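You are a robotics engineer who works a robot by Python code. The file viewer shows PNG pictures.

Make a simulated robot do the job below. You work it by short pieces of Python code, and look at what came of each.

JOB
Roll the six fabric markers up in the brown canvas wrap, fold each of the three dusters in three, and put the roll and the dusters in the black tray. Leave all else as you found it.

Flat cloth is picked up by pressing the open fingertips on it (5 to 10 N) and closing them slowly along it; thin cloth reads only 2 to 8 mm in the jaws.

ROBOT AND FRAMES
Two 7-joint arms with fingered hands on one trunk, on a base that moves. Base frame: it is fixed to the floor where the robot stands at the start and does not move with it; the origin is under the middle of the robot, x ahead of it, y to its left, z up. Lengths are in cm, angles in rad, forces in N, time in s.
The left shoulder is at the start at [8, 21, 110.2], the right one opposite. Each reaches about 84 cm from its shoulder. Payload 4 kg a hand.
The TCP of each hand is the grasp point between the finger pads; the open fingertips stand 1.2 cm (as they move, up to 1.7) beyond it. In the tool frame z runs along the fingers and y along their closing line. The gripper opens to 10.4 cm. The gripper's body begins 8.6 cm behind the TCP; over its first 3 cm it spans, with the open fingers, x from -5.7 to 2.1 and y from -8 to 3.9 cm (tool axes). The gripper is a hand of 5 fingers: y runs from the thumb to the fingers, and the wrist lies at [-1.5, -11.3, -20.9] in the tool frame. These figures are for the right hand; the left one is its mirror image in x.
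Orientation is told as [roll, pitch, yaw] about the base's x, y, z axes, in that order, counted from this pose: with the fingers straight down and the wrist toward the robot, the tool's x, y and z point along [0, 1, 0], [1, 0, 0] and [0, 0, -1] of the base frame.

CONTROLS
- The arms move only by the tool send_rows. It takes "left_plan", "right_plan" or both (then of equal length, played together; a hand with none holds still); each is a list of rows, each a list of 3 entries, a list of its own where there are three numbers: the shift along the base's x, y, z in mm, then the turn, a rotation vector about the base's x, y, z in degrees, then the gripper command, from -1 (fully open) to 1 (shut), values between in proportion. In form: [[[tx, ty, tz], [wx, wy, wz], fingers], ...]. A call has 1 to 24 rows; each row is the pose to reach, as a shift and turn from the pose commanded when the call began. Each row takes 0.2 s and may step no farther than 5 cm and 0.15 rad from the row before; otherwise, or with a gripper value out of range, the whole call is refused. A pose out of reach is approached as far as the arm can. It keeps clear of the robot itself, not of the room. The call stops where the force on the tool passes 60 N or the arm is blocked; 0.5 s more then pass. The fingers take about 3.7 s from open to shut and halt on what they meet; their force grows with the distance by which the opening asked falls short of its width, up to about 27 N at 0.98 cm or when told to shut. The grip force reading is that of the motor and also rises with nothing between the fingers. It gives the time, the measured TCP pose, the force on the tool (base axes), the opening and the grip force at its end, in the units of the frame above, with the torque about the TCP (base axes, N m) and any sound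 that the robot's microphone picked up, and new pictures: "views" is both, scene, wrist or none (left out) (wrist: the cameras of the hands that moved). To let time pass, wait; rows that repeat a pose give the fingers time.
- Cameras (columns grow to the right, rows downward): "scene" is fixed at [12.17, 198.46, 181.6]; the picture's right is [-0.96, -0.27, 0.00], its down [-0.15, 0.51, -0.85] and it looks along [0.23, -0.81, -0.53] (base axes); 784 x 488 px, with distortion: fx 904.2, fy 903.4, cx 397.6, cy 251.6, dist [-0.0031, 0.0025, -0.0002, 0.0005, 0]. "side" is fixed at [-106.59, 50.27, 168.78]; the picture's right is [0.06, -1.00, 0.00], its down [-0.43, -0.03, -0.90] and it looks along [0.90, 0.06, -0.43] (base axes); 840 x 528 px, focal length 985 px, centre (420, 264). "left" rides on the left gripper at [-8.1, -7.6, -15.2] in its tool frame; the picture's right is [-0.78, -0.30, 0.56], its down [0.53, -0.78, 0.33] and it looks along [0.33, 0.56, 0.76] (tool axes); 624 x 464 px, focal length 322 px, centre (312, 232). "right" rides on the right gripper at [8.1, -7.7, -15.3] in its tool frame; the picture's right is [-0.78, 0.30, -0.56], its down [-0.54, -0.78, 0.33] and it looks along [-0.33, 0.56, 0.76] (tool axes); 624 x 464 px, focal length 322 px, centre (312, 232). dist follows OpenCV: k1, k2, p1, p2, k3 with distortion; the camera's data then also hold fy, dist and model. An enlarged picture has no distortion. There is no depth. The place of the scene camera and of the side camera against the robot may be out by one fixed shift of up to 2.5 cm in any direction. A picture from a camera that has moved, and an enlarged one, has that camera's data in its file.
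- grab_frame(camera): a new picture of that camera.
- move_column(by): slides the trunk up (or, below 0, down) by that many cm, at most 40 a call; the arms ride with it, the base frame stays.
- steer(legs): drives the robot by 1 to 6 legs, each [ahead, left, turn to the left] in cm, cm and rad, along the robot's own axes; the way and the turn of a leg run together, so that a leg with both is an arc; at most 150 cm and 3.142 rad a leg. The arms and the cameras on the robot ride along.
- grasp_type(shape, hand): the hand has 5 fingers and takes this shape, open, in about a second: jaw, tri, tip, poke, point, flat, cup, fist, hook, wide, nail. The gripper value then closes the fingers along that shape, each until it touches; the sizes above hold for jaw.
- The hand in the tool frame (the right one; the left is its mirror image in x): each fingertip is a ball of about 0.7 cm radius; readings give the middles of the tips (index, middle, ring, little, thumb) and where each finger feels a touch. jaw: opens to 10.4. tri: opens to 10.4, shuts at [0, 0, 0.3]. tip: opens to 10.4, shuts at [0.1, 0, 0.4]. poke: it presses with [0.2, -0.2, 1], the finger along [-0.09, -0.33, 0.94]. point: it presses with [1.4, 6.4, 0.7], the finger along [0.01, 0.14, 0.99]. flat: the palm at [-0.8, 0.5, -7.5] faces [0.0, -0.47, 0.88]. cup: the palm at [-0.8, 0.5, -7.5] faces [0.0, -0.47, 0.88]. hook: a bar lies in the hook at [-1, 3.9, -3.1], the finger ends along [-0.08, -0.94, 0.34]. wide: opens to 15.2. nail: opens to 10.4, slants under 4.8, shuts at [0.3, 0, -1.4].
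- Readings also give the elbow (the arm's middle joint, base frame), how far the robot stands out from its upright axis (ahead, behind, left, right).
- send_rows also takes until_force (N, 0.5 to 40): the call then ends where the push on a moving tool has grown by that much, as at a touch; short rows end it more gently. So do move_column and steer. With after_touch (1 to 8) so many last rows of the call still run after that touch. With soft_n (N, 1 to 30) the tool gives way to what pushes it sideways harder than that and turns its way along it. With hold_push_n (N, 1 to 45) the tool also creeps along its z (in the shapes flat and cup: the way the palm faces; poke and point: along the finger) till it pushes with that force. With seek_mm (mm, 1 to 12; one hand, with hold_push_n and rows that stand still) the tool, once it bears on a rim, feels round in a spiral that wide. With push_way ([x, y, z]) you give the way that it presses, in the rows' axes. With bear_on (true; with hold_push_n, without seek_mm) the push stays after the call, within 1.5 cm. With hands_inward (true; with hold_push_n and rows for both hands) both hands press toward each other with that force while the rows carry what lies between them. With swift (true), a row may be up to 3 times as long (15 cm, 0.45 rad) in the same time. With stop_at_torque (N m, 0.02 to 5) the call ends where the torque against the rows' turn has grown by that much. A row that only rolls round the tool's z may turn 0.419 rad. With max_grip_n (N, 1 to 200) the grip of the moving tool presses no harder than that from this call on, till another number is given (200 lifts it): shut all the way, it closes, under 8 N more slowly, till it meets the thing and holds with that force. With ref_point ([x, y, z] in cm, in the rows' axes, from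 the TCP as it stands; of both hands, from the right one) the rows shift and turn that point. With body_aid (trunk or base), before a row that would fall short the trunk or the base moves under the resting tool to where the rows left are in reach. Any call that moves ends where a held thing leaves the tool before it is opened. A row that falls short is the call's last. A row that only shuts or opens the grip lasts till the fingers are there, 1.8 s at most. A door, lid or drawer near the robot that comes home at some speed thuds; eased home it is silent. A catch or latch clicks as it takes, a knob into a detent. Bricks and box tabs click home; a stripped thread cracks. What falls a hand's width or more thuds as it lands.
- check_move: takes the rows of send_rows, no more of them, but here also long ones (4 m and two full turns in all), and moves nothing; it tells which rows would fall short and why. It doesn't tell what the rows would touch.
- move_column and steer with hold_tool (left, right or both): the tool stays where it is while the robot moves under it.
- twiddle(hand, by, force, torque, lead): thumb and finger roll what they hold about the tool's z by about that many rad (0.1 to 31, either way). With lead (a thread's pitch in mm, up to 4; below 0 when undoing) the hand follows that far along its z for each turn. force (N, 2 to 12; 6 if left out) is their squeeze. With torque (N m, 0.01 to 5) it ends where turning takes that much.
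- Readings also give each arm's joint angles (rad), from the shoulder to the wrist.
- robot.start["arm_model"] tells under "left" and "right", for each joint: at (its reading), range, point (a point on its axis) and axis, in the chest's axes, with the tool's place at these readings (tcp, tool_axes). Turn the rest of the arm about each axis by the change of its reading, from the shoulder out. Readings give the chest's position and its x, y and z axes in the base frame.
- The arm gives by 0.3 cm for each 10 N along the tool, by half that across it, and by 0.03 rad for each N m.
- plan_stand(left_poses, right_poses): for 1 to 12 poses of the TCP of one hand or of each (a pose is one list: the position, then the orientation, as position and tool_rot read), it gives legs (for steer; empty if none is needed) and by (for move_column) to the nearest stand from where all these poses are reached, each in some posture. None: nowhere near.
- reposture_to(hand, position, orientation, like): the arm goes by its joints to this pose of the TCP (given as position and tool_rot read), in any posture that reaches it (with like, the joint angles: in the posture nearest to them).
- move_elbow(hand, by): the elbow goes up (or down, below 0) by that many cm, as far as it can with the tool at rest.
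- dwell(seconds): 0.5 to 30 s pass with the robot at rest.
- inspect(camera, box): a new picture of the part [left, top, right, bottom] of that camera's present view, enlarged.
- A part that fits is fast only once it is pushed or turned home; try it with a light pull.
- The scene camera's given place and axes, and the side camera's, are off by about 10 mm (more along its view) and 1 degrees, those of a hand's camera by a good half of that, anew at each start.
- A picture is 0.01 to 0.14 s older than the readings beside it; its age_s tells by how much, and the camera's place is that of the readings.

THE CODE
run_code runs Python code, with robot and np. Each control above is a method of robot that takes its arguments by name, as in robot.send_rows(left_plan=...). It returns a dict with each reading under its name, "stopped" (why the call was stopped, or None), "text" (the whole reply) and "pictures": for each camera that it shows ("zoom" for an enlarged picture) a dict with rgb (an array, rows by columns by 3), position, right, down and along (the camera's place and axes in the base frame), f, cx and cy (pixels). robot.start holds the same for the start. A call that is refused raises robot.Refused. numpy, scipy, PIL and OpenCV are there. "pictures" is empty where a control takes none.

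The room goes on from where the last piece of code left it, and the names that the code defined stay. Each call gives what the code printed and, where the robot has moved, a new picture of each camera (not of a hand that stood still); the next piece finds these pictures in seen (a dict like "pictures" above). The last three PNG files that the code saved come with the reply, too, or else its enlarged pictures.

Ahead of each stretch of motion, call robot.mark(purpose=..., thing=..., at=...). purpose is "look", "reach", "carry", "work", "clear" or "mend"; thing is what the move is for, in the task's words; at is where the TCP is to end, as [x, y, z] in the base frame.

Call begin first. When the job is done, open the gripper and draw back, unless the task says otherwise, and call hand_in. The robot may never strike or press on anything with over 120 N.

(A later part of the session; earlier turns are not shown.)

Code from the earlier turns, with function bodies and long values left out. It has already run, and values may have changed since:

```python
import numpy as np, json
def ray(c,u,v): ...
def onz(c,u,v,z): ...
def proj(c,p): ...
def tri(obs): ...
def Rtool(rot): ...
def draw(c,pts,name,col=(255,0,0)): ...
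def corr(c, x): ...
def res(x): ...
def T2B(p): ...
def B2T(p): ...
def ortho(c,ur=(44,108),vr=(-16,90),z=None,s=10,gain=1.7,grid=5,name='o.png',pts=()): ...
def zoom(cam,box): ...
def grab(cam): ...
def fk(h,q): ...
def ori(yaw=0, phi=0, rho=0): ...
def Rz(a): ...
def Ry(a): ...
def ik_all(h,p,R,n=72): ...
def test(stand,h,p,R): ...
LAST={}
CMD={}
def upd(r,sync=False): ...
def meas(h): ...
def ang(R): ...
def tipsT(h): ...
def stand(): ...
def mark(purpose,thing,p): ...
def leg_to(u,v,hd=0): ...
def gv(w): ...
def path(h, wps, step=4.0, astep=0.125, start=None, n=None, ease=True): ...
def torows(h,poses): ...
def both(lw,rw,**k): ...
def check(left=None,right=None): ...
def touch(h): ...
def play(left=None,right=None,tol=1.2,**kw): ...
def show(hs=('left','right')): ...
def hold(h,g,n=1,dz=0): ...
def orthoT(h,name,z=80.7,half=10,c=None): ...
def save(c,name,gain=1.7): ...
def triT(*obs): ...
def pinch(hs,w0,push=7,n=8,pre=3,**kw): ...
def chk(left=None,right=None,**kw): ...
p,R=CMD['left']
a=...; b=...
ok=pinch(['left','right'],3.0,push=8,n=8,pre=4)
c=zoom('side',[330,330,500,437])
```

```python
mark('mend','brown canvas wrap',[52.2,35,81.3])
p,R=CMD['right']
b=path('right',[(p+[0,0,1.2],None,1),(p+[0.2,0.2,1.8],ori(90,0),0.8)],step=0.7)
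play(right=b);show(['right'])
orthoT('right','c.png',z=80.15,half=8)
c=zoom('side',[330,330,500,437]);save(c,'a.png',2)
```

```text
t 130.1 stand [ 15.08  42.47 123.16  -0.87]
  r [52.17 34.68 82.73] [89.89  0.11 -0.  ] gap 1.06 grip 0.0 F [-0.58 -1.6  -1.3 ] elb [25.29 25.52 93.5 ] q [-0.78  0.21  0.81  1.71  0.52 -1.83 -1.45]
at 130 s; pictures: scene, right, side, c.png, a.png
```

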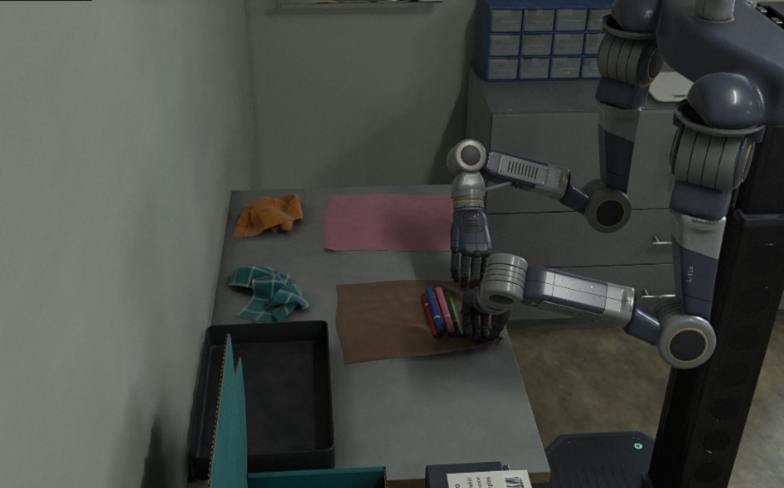

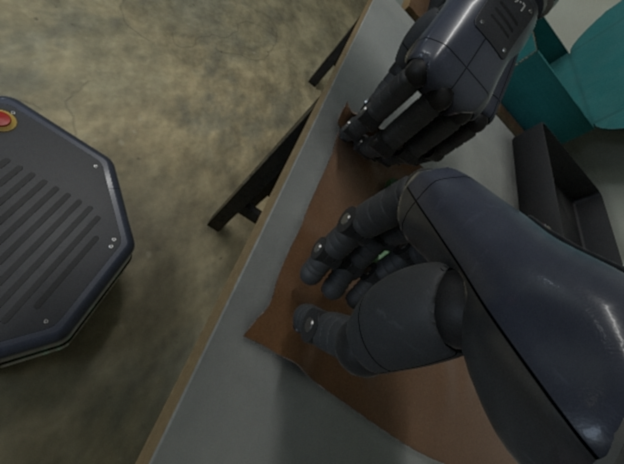

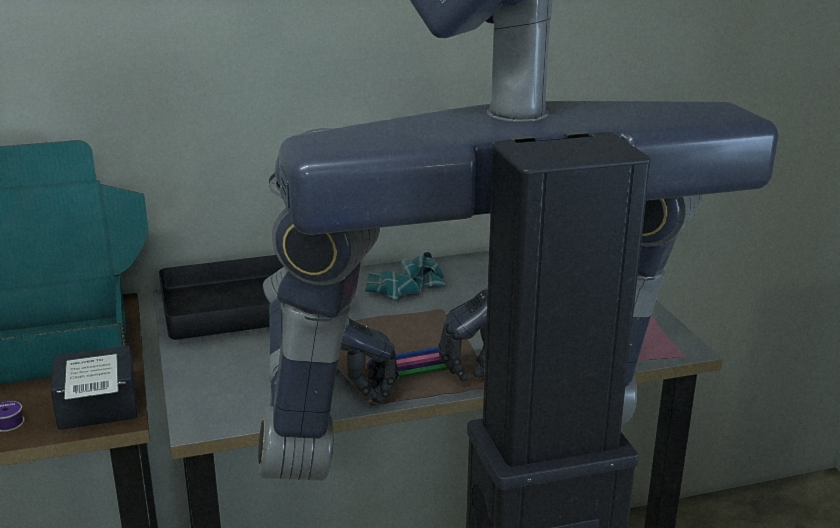

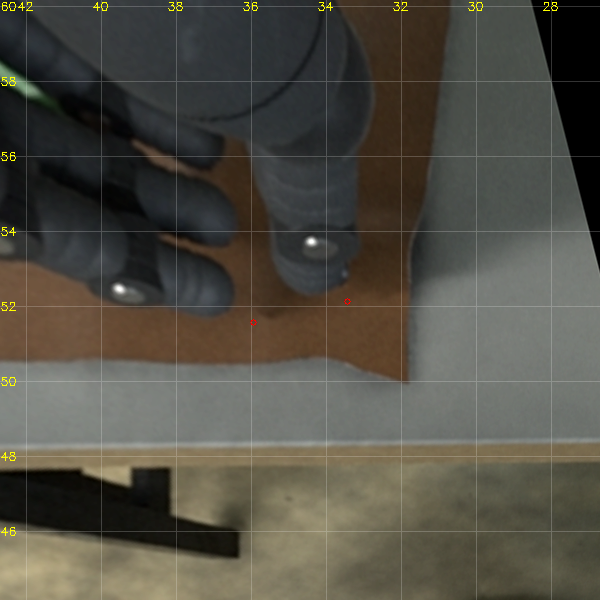

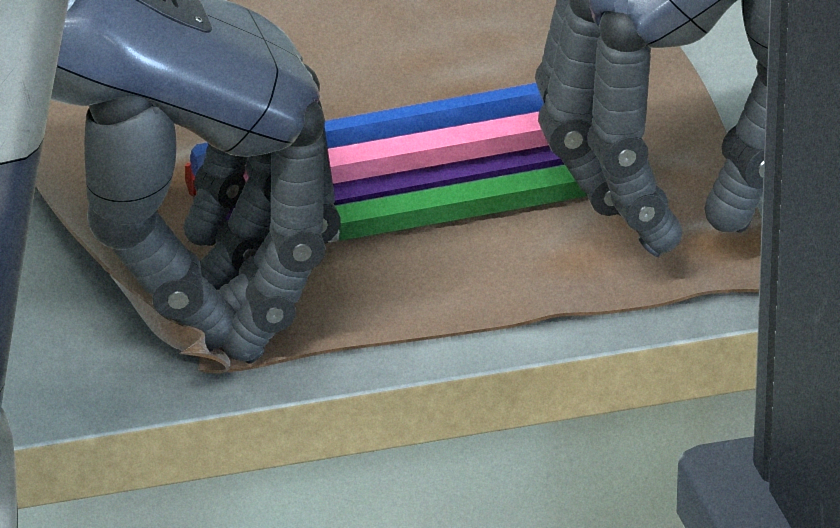

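```python
def pinch(hs,w0,push=8,dw=0.3,pre=4,**kw):
    w={h:w0 for h in hs}
    for it in range(4):
        n=int(np.ceil(max(w.values())/dw));pl={}
        for h in hs:
            p,R=CMD[h];pl[h]=[(p,R,gv(w[h]))]*pre+[(p,R,gv(t)) for t in np.linspace(w[h],0,n+1)[1:]]+[(p,R,1)]
        if play(**pl,hold_push_n=push,**kw):return True
        w={h:max(0.3,min(w[h],LAST[h+'_finger_gap'])) for h in hs};pre=2;print('resume',w)
    return False
b=path('right',[([52.0,35.0,82.7],ori(90,0.1),gv(2.4)),([52.0,35.0,82.2],None,gv(3.5)),([52.0,35.0,81.6],)],step=0.35)
play(right=b)
pinch(['right'],3.5);show(['right']);print(np.array(LAST['right_fingertips'])[[0,1,4]])
c=zoom('right',[190,200,410,380]);save(c,'b.png',2.2)
c=zoom('side',[330,330,500,437]);save(c,'a.png',2)
```

```text
> ['left_mean force: [-0.4, -0.68, 7.29]', 'right_mean force: [0.17, 2.45, 7.27]']
t 136.3 stand [ 15.08  42.47 123.16  -0.87]
  r [52.   35.34 81.24] [90.12  0.57 -0.11] gap 0.81 grip 14.7 F [0.62 4.67 7.7 ] elb [24.67 25.   93.4 ] q [-0.8   0.18  0.8   1.67  0.54 -1.77 -1.46]
[[ 0.76  1.43  0.37]
 [-1.03  1.01  0.33]
 [ 0.22  0.18 -0.22]]
at 136 s; pictures: scene, right, side, b.png, a.png
```

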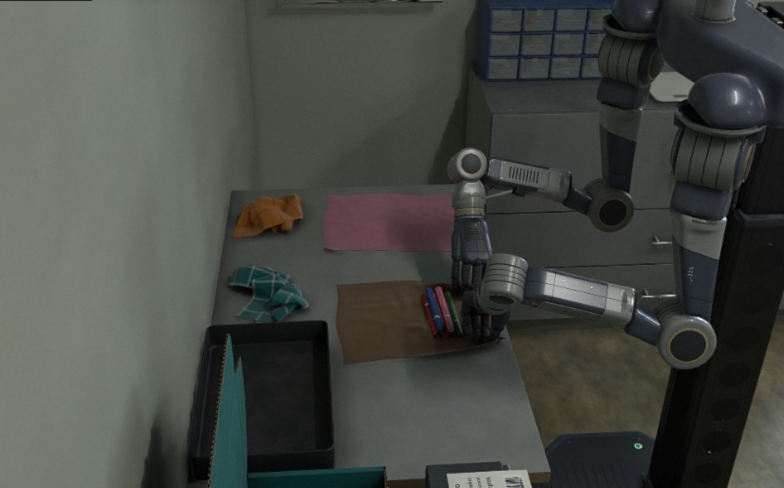

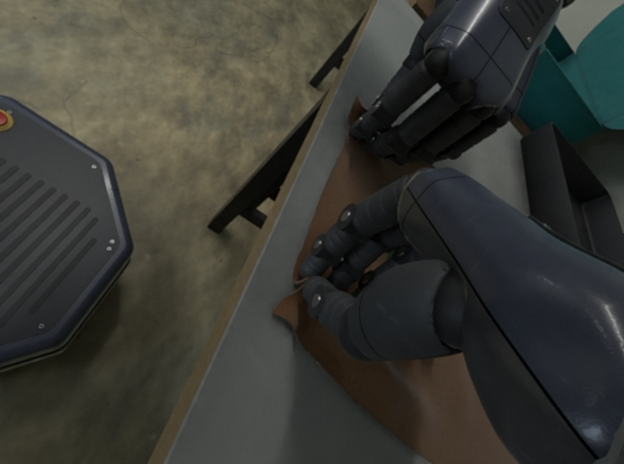

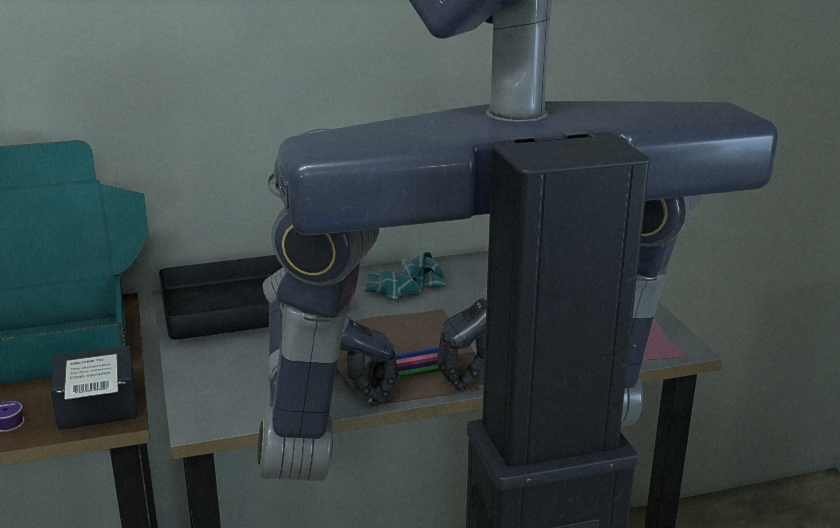

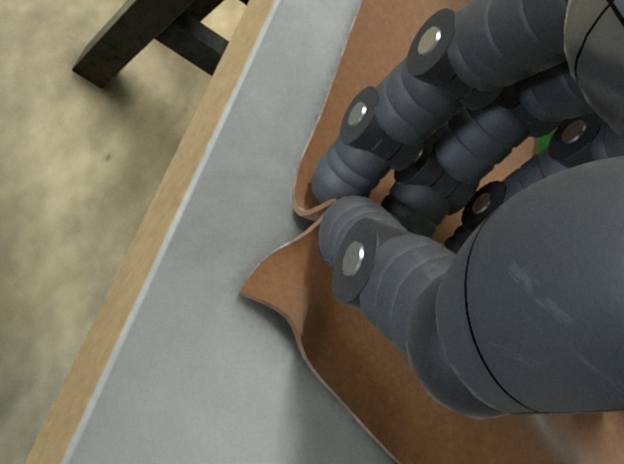

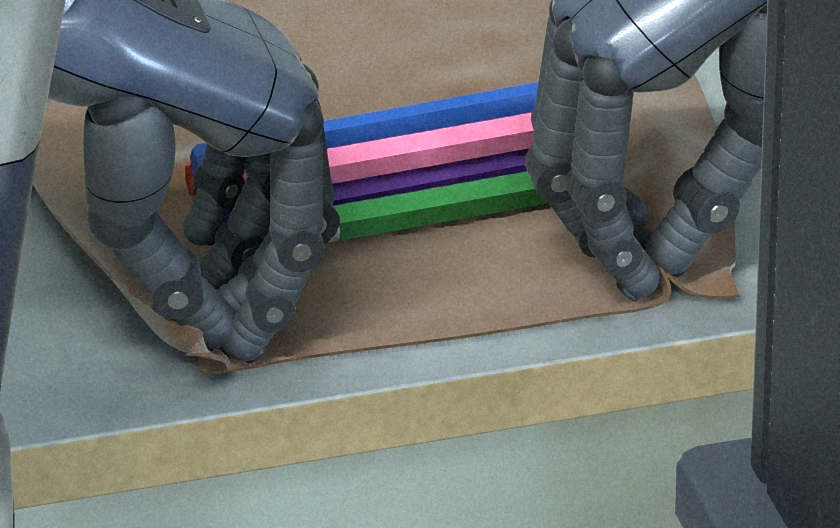

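```python
mark('work','brown canvas wrap',[59.5,35.1,85])
arc=[(52.5,83.2),(54.2,85.1),(56.8,85.9),(59.3,85.2)]
a,b=both([([u-0.3,51.5,z],ori(-90,1),1) for u,z in arc],[([u,35.1,z],ori(90,0.5),1) for u,z in arc],step=1.3)
if chk(a,b):
    play(a,b);show()
    c=zoom('scene',[400,265,530,370]);save(c,'c.png',2)
    c=zoom('right',[150,120,450,400]);save(c,'b.png',2.2)
    c=zoom('side',[330,310,500,417]);save(c,'a.png',2)
```

```text
!! left off by 5.5 0.003
!! right off by 5.64 0.012
  > ['stopped in row 4 (left hand): the held thing left the tool; the commanded pose is now the measured one']
t 137.5 stand [ 15.09  42.47 123.15  -0.87]
  l [53.56 51.66 84.43] [-90.02   0.8    0.  ] gap 0.0 grip 4.4 F [-0.05  1.93 -1.5 ] elb [27.87 71.16 94.5 ] q [ 0.89  0.33 -1.06  1.72  0.94 -1.66 -1.18]
  r [53.74 34.71 84.33] [90.01 -0.17  0.11] gap 0.62 grip 15.7 F [-1.44  0.42  0.  ] elb [27.41 26.98 94.  ] q [-0.73  0.29  0.78  1.69  0.47 -1.89 -1.46]
at 138 s; pictures: scene, right, left, side, c.png, b.png, a.png
```

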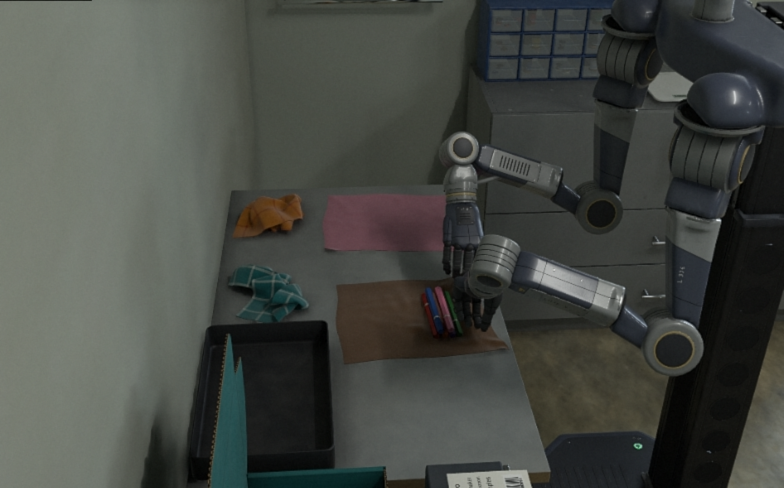

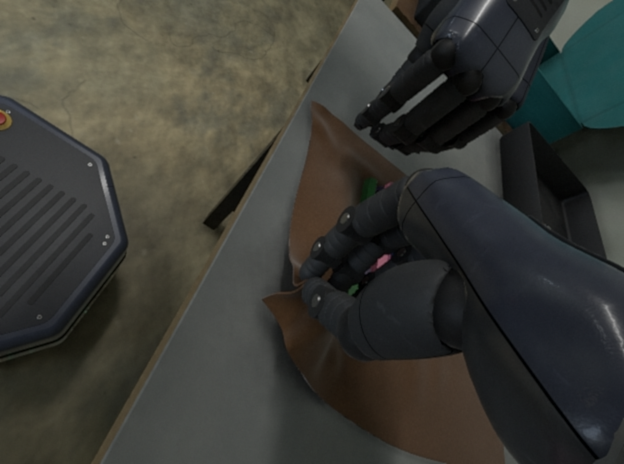

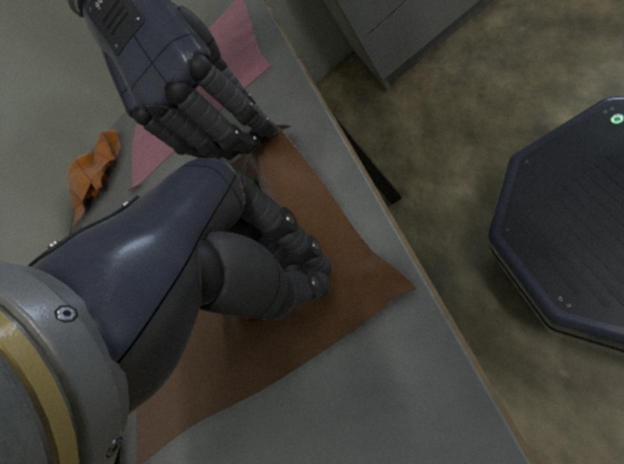

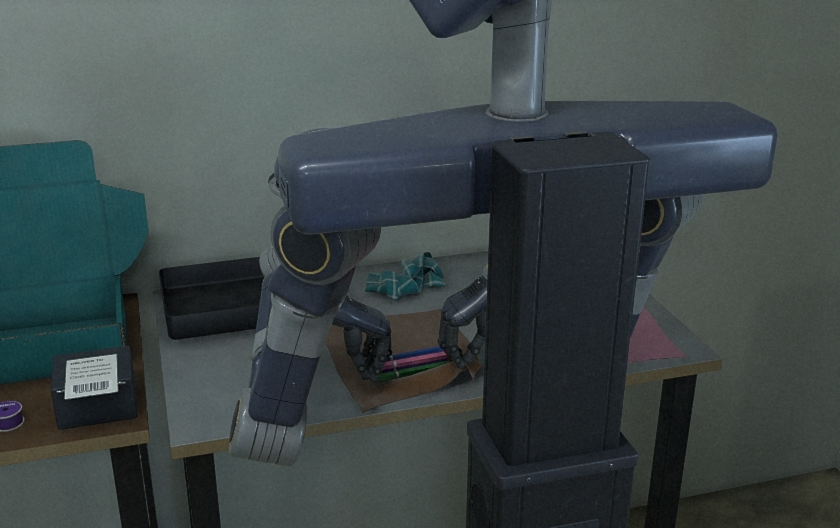

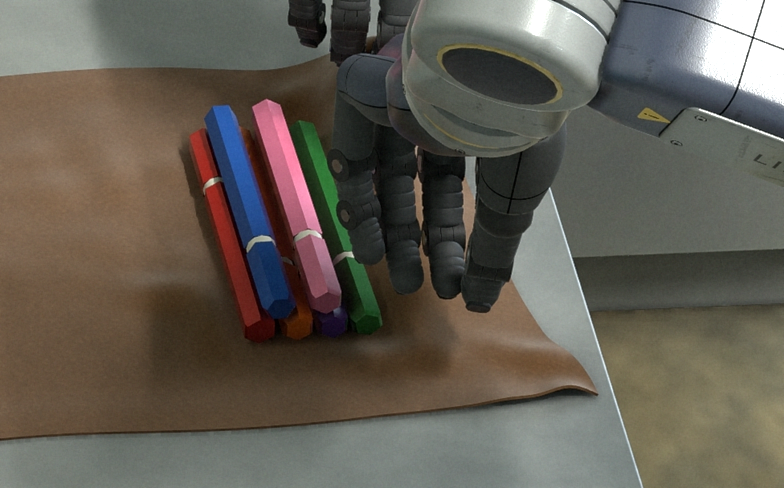

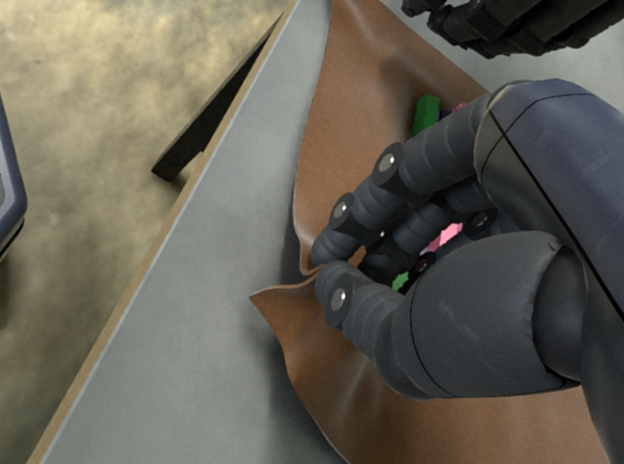

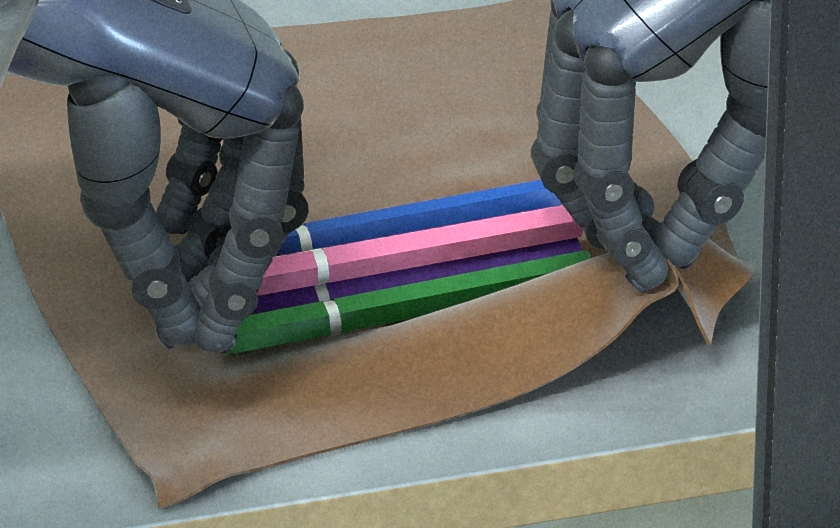

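```python
mark('mend','brown canvas wrap',[51.8,51,81.3])
a,b=both([([52.3,51.2,84],ori(-90,0.7),gv(2.2)),([51.9,51,82.8],None,gv(4.2))],[([52.6,36.3,82.4],ori(90,0.3),1)],step=0.33)
play(a,b);show()
orthoT('left','b.png',z=80.15,half=8)
c=zoom('side',[330,330,500,437]);save(c,'a.png',2)
```

```text
t 140.8 stand [ 15.08  42.47 123.15  -0.87]
  l [51.92 50.99 82.83] [-90.07   0.92   0.  ] gap 4.28 grip 0.1 F [-0.34  1.4  -1.  ] elb [25.6  69.01 93.7 ] q [ 0.95  0.23 -1.1   1.74  0.86 -1.66 -1.24]
  r [52.54 36.2  82.41] [90.01  0.29  0.  ] gap 0.64 grip 14.6 F [-0.35 -2.74  0.4 ] elb [25.45 25.67 93.5 ] q [-0.79  0.21  0.77  1.69  0.52 -1.79 -1.42]
at 141 s; pictures: scene, right, left, side, b.png, a.png
```

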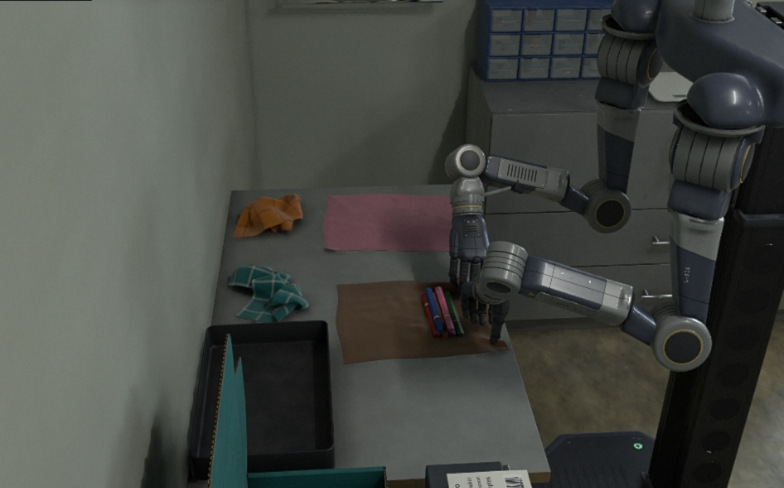

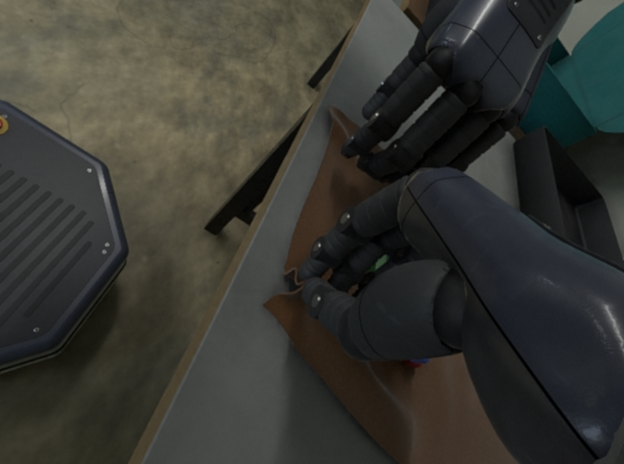

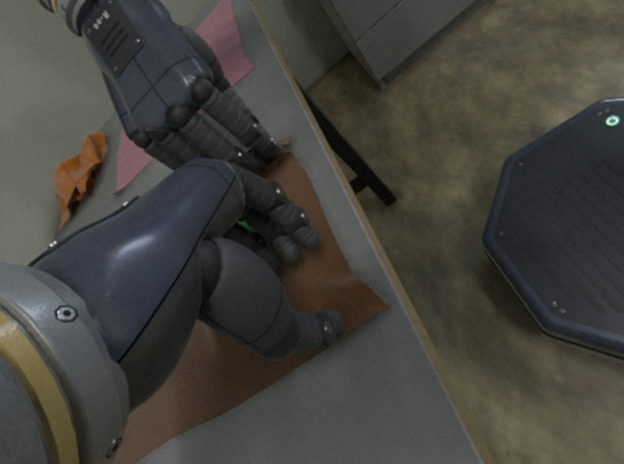

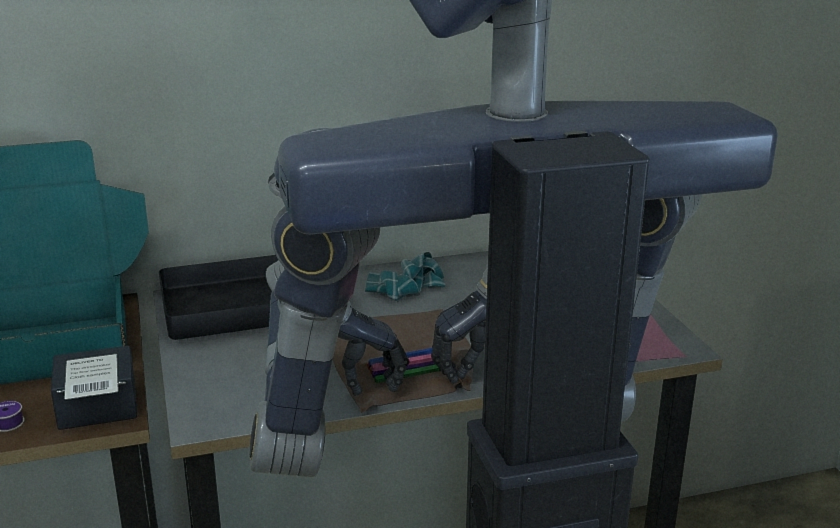

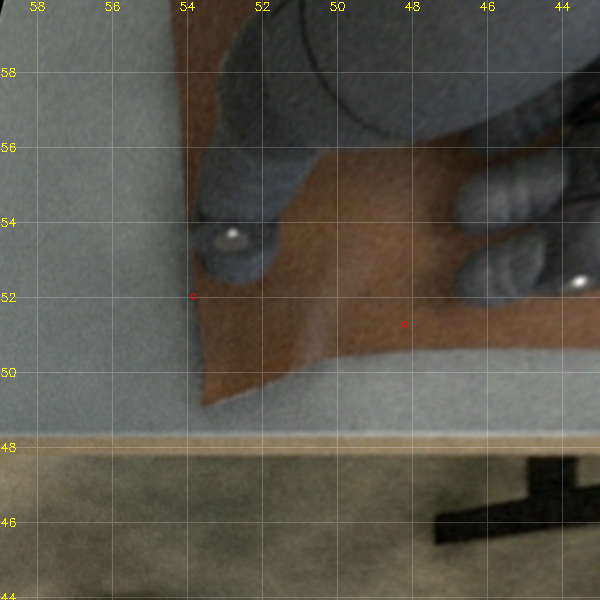

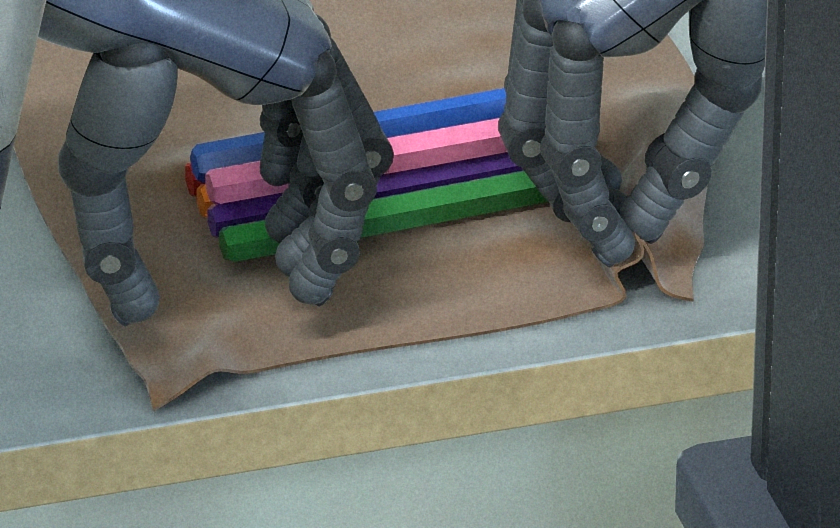

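```python
a=path('left',[([51.8,50.1,82.2],ori(-90,0.7)),([51.8,50.1,81.5],)],step=0.8)
play(a)
pinch(['left'],4.2);show(['left']);print(np.array(LAST['left_fingertips'])[[0,1,4]])
c=zoom('left',[220,190,440,370]);save(c,'c.png',2.2)
c=zoom('side',[330,330,500,437]);save(c,'a.png',2)
```

```text
> ['left_mean force: [0.73, 0.54, 7.22]', 'right_mean force: [0.51, -2.54, 0.22]']
t 146.6 stand [ 15.08  42.47 123.16  -0.87]
  l [51.73 49.95 81.13] [-90.02   1.32   0.  ] gap 1.01 grip 15.4 F [0.67 0.08 8.3 ] elb [24.91 67.98 93.5 ] q [ 0.94  0.19 -1.11  1.7   0.82 -1.61 -1.28]
[[-0.58  1.22  0.28]
 [ 1.03  1.11  0.25]
 [-0.1  -0.49  0.03]]
at 147 s; pictures: scene, left, side, c.png, a.png
```

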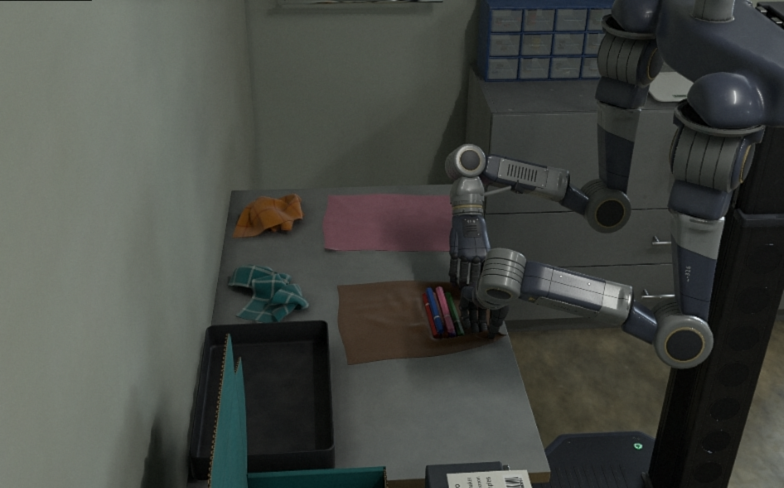

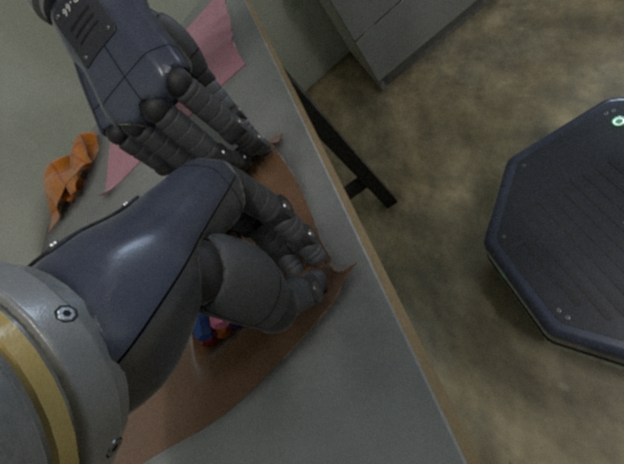

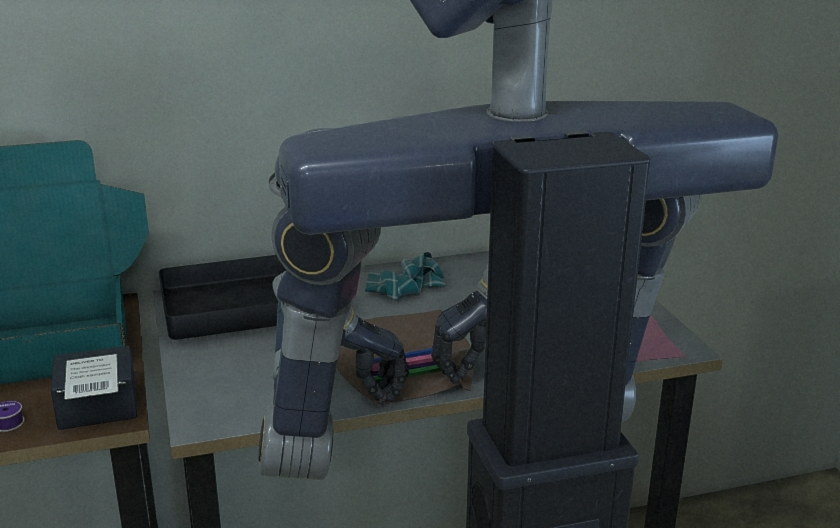

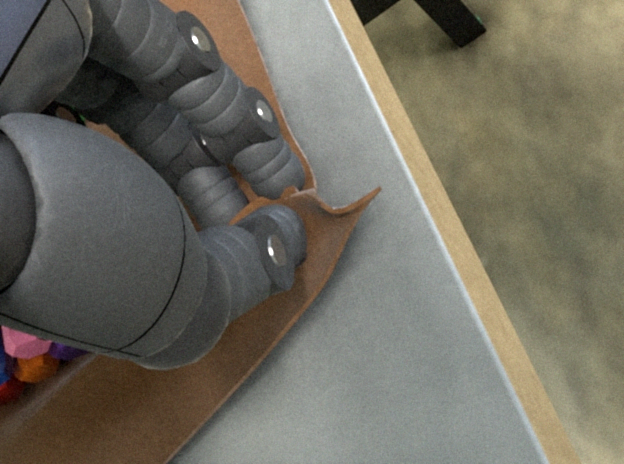

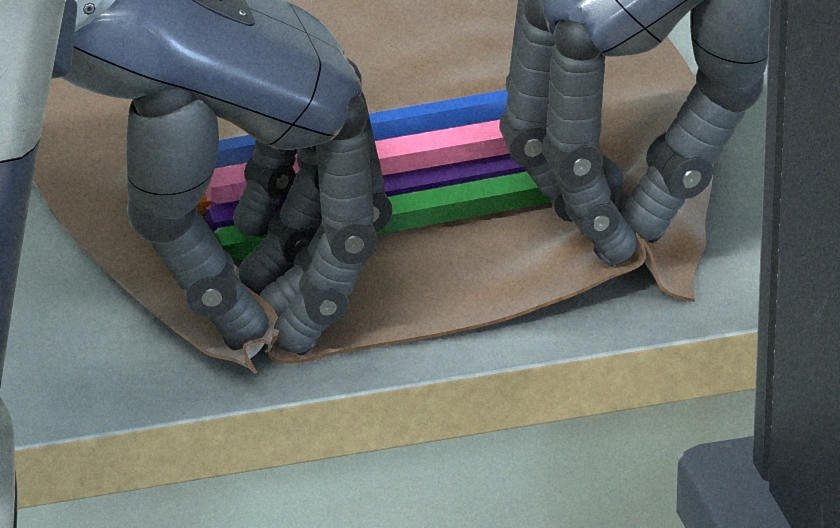

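```python
mark('work','brown canvas wrap',[59.3,36.2,85.2])
arc=[(52.8,83.5),(54.3,85.1),(56.8,85.9),(59.0,85.3)]
a,b=both([([51.7,49.8,82.2],None,1)]+[([u-0.5,49.6,z],ori(-90,1),1) for u,z in arc],[([52.6,36.3,82.6],None,1)]+[([u,36.3,z],ori(90,0.3),1) for u,z in arc],step=1.2)
if chk(a,b):
    play(a,b);show()
    c=zoom('scene',[400,265,530,370]);save(c,'c.png',2)
    c=zoom('right',[150,120,450,400]);save(c,'b.png',2.2)
    c=zoom('side',[330,310,500,417]);save(c,'a.png',2)
```

```text
t 149.1 stand [ 15.08  42.47 123.15  -0.87]
  l [58.54 49.74 84.96] [-89.96   0.69  -0.11] gap 0.64 grip 15.0 F [0.12 0.91 0.  ] elb [33.7  72.88 96.6 ] q [ 0.66  0.52 -0.98  1.54  1.04 -1.55 -1.11]
  r [58.94 36.18 85.33] [90.01  0.29  0.11] gap 0.64 grip 14.8 F [-0.69  1.31  1.8 ] elb [32.37 29.23 95.8 ] q [-0.61  0.48  0.7   1.5   0.37 -1.89 -1.5 ]
at 149 s; pictures: scene, right, left, side, c.png, b.png, a.png
```

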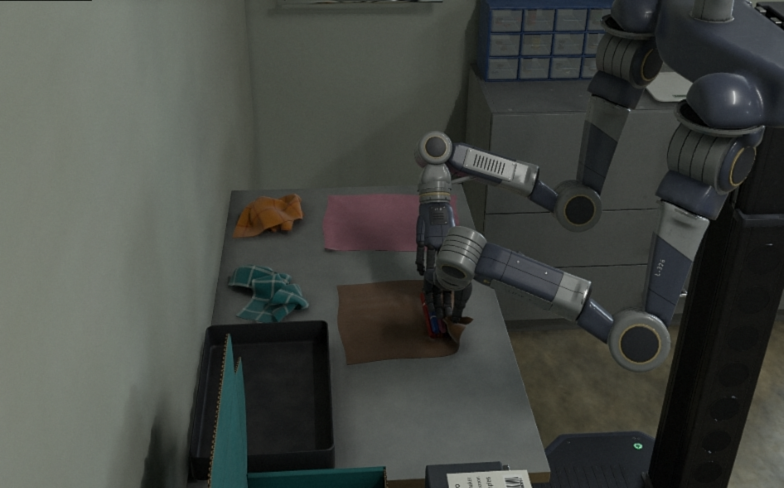

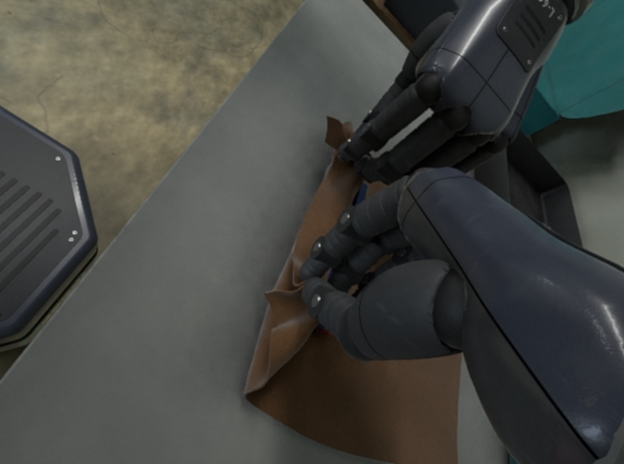

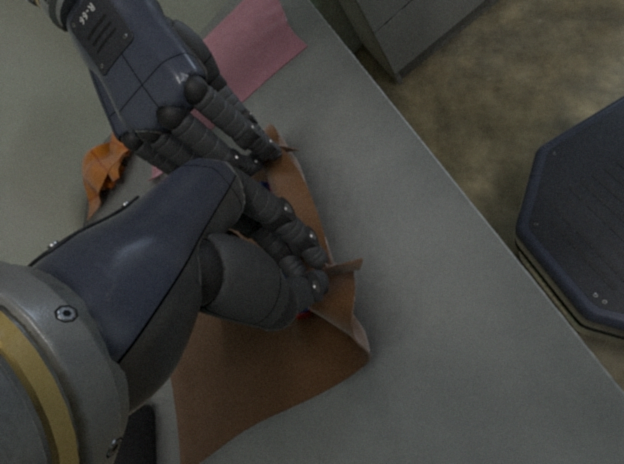

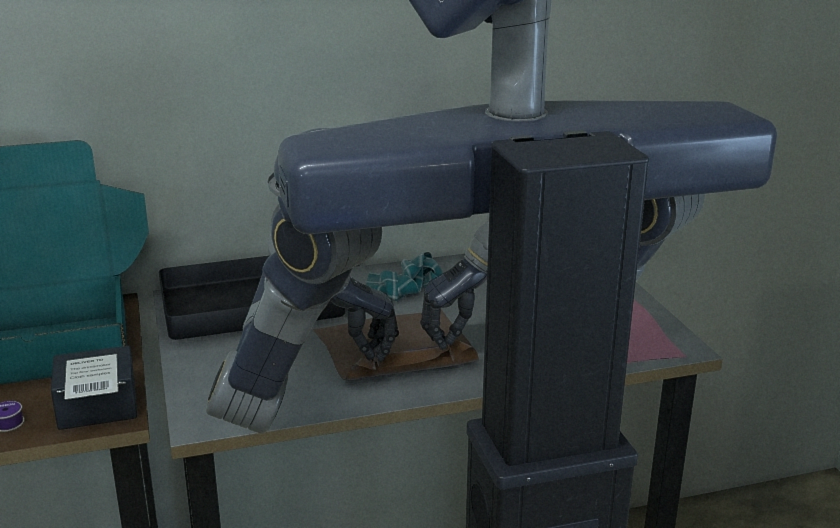

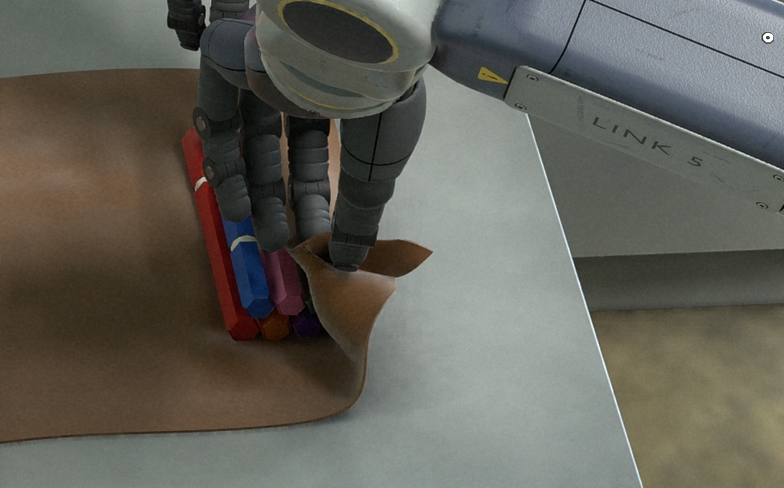

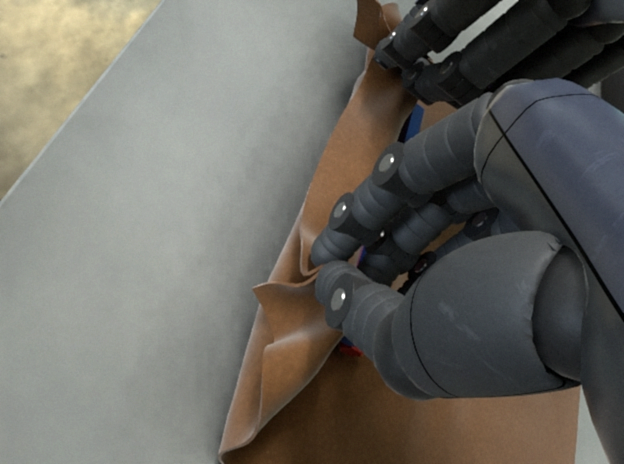

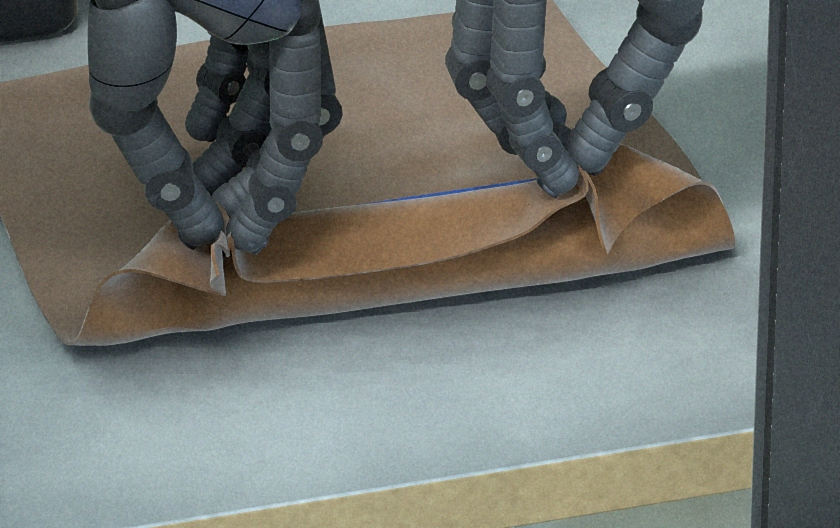

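```python
mark('work','brown canvas wrap',[63,36.2,84.7])
a,b=both([([60.5,49.7,85.0],ori(-90,1,-9),1),([62.6,49.7,84.9],ori(-90,1,-20),1)],[([61,36.2,85.0],ori(90,0.3,9),1),([63,36.2,84.7],ori(90,0.3,20),1)],step=0.8)
if chk(a,b):
    play(a,b);show()
    c=zoom('scene',[380,265,510,370]);save(c,'c.png',2)
    c=zoom('right',[150,120,450,400]);save(c,'b.png',2.2)
    c=zoom('side',[320,300,490,407]);save(c,'a.png',2)
```

```text
t 150.9 stand [ 15.08  42.47 123.13  -0.87]
  l [62.6  49.79 84.59] [-90.07   0.4  -19.88] gap 0.64 grip 14.8 F [-0.73  1.22 -1.3 ] elb [ 42.79  71.83 101.7 ] q [ 0.36  0.82 -0.85  0.97  1.31 -1.64 -1.1 ]
  r [62.95 36.05 84.74] [90.12  0.4  19.6 ] gap 0.62 grip 14.8 F [-0.8  -0.45 -0.4 ] elb [ 41.59  29.72 101.2 ] q [-0.38  0.81  0.66  0.92  0.19 -1.96 -1.46]
at 151 s; pictures: scene, right, left, side, c.png, b.png, a.png
```

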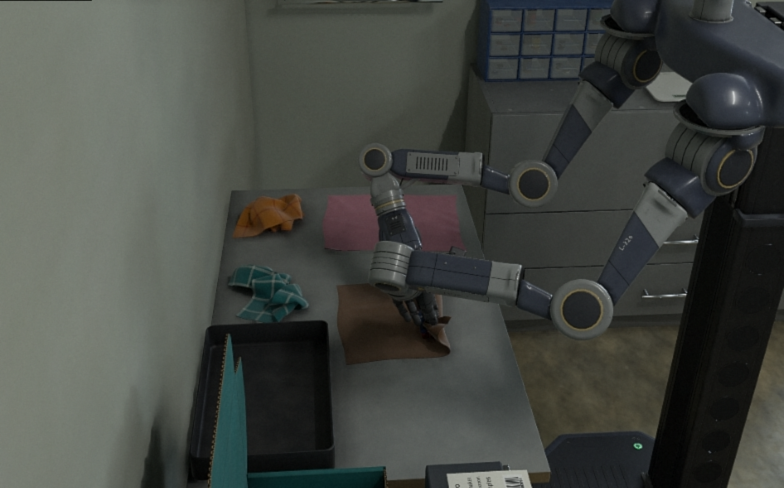

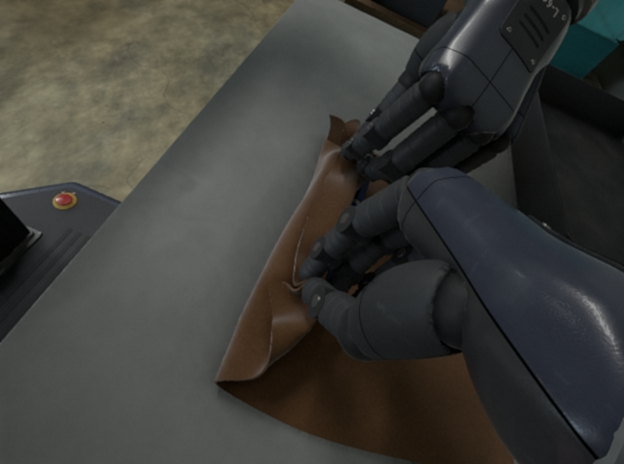

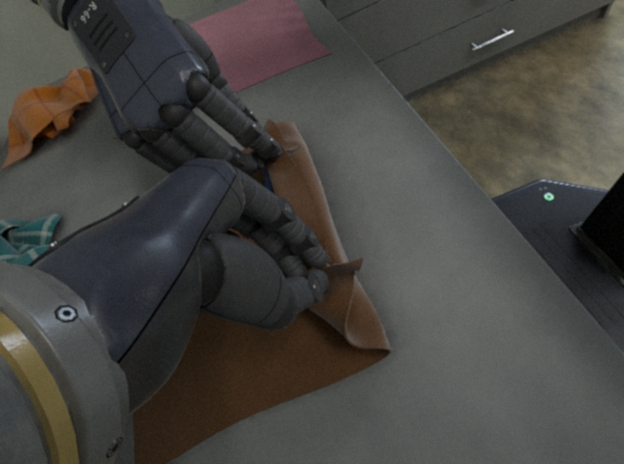

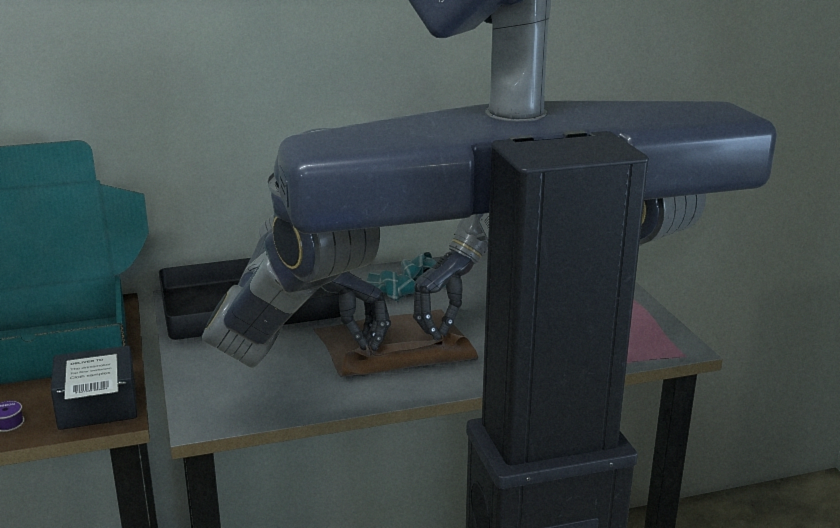

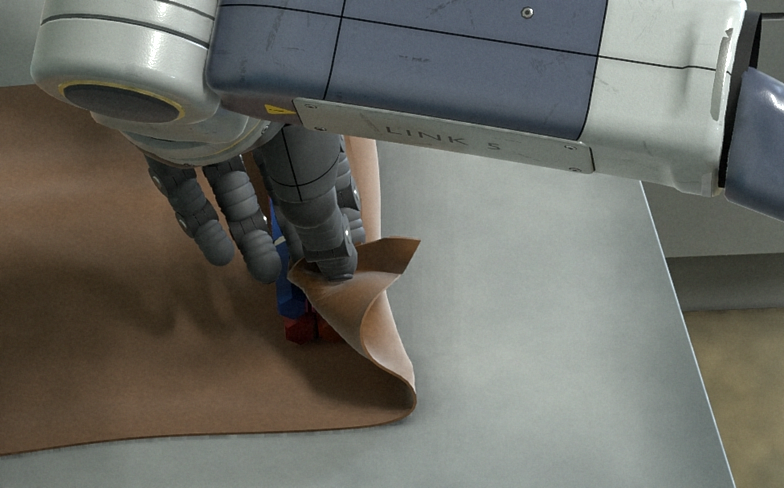

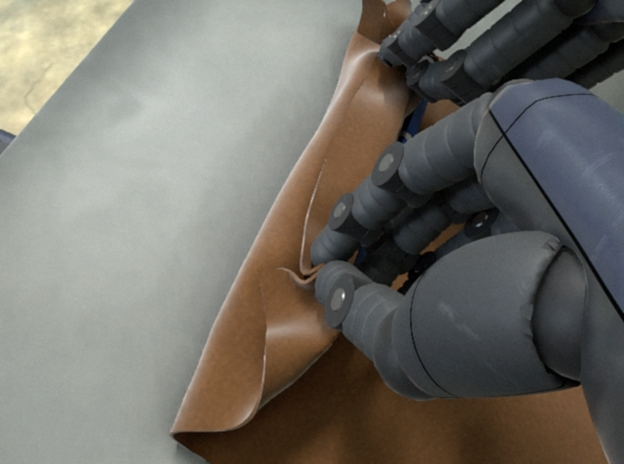

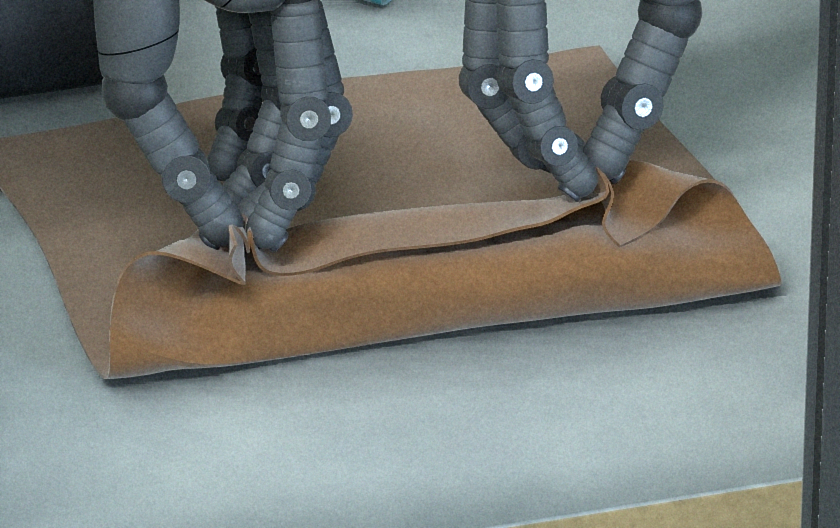

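```python
print(B2T(onz(zoom('scene',[380,265,510,370]),300,333,80.8)))
a,b=both([([64.9,49.9,84.5],ori(-90,1,-21),1)],[([65.2,36.0,84.3],ori(90,0.3,20),1)],step=0.8)
if chk(a,b):
    play(a,b);show()
    c=zoom('scene',[380,265,510,370]);save(c,'c.png',2)
    c=zoom('side',[320,300,490,407]);save(c,'a.png',2)
    c=zoom('left',[170,100,470,400]);save(c,'b.png',2.2)
```

```text
[63.97 49.7  80.8 ]
t 152.4 stand [ 15.08  42.47 123.13  -0.87]
  l [64.95 49.97 84.16] [-90.07   0.52 -20.91] gap 0.64 grip 14.9 F [-0.78  1.66 -1.7 ] elb [ 44.94  70.73 103.4 ] q [ 0.29  0.9  -0.83  0.79  1.34 -1.63 -1.18]
  r [65.17 35.88 84.27] [90.12  0.4  19.71] gap 0.62 grip 15.1 F [-1.77 -1.06  0.8 ] elb [ 43.63  28.88 102.8 ] q [-0.32  0.88  0.64  0.76  0.17 -1.89 -1.48]
at 152 s; pictures: scene, right, left, side, c.png, a.png, b.png
```

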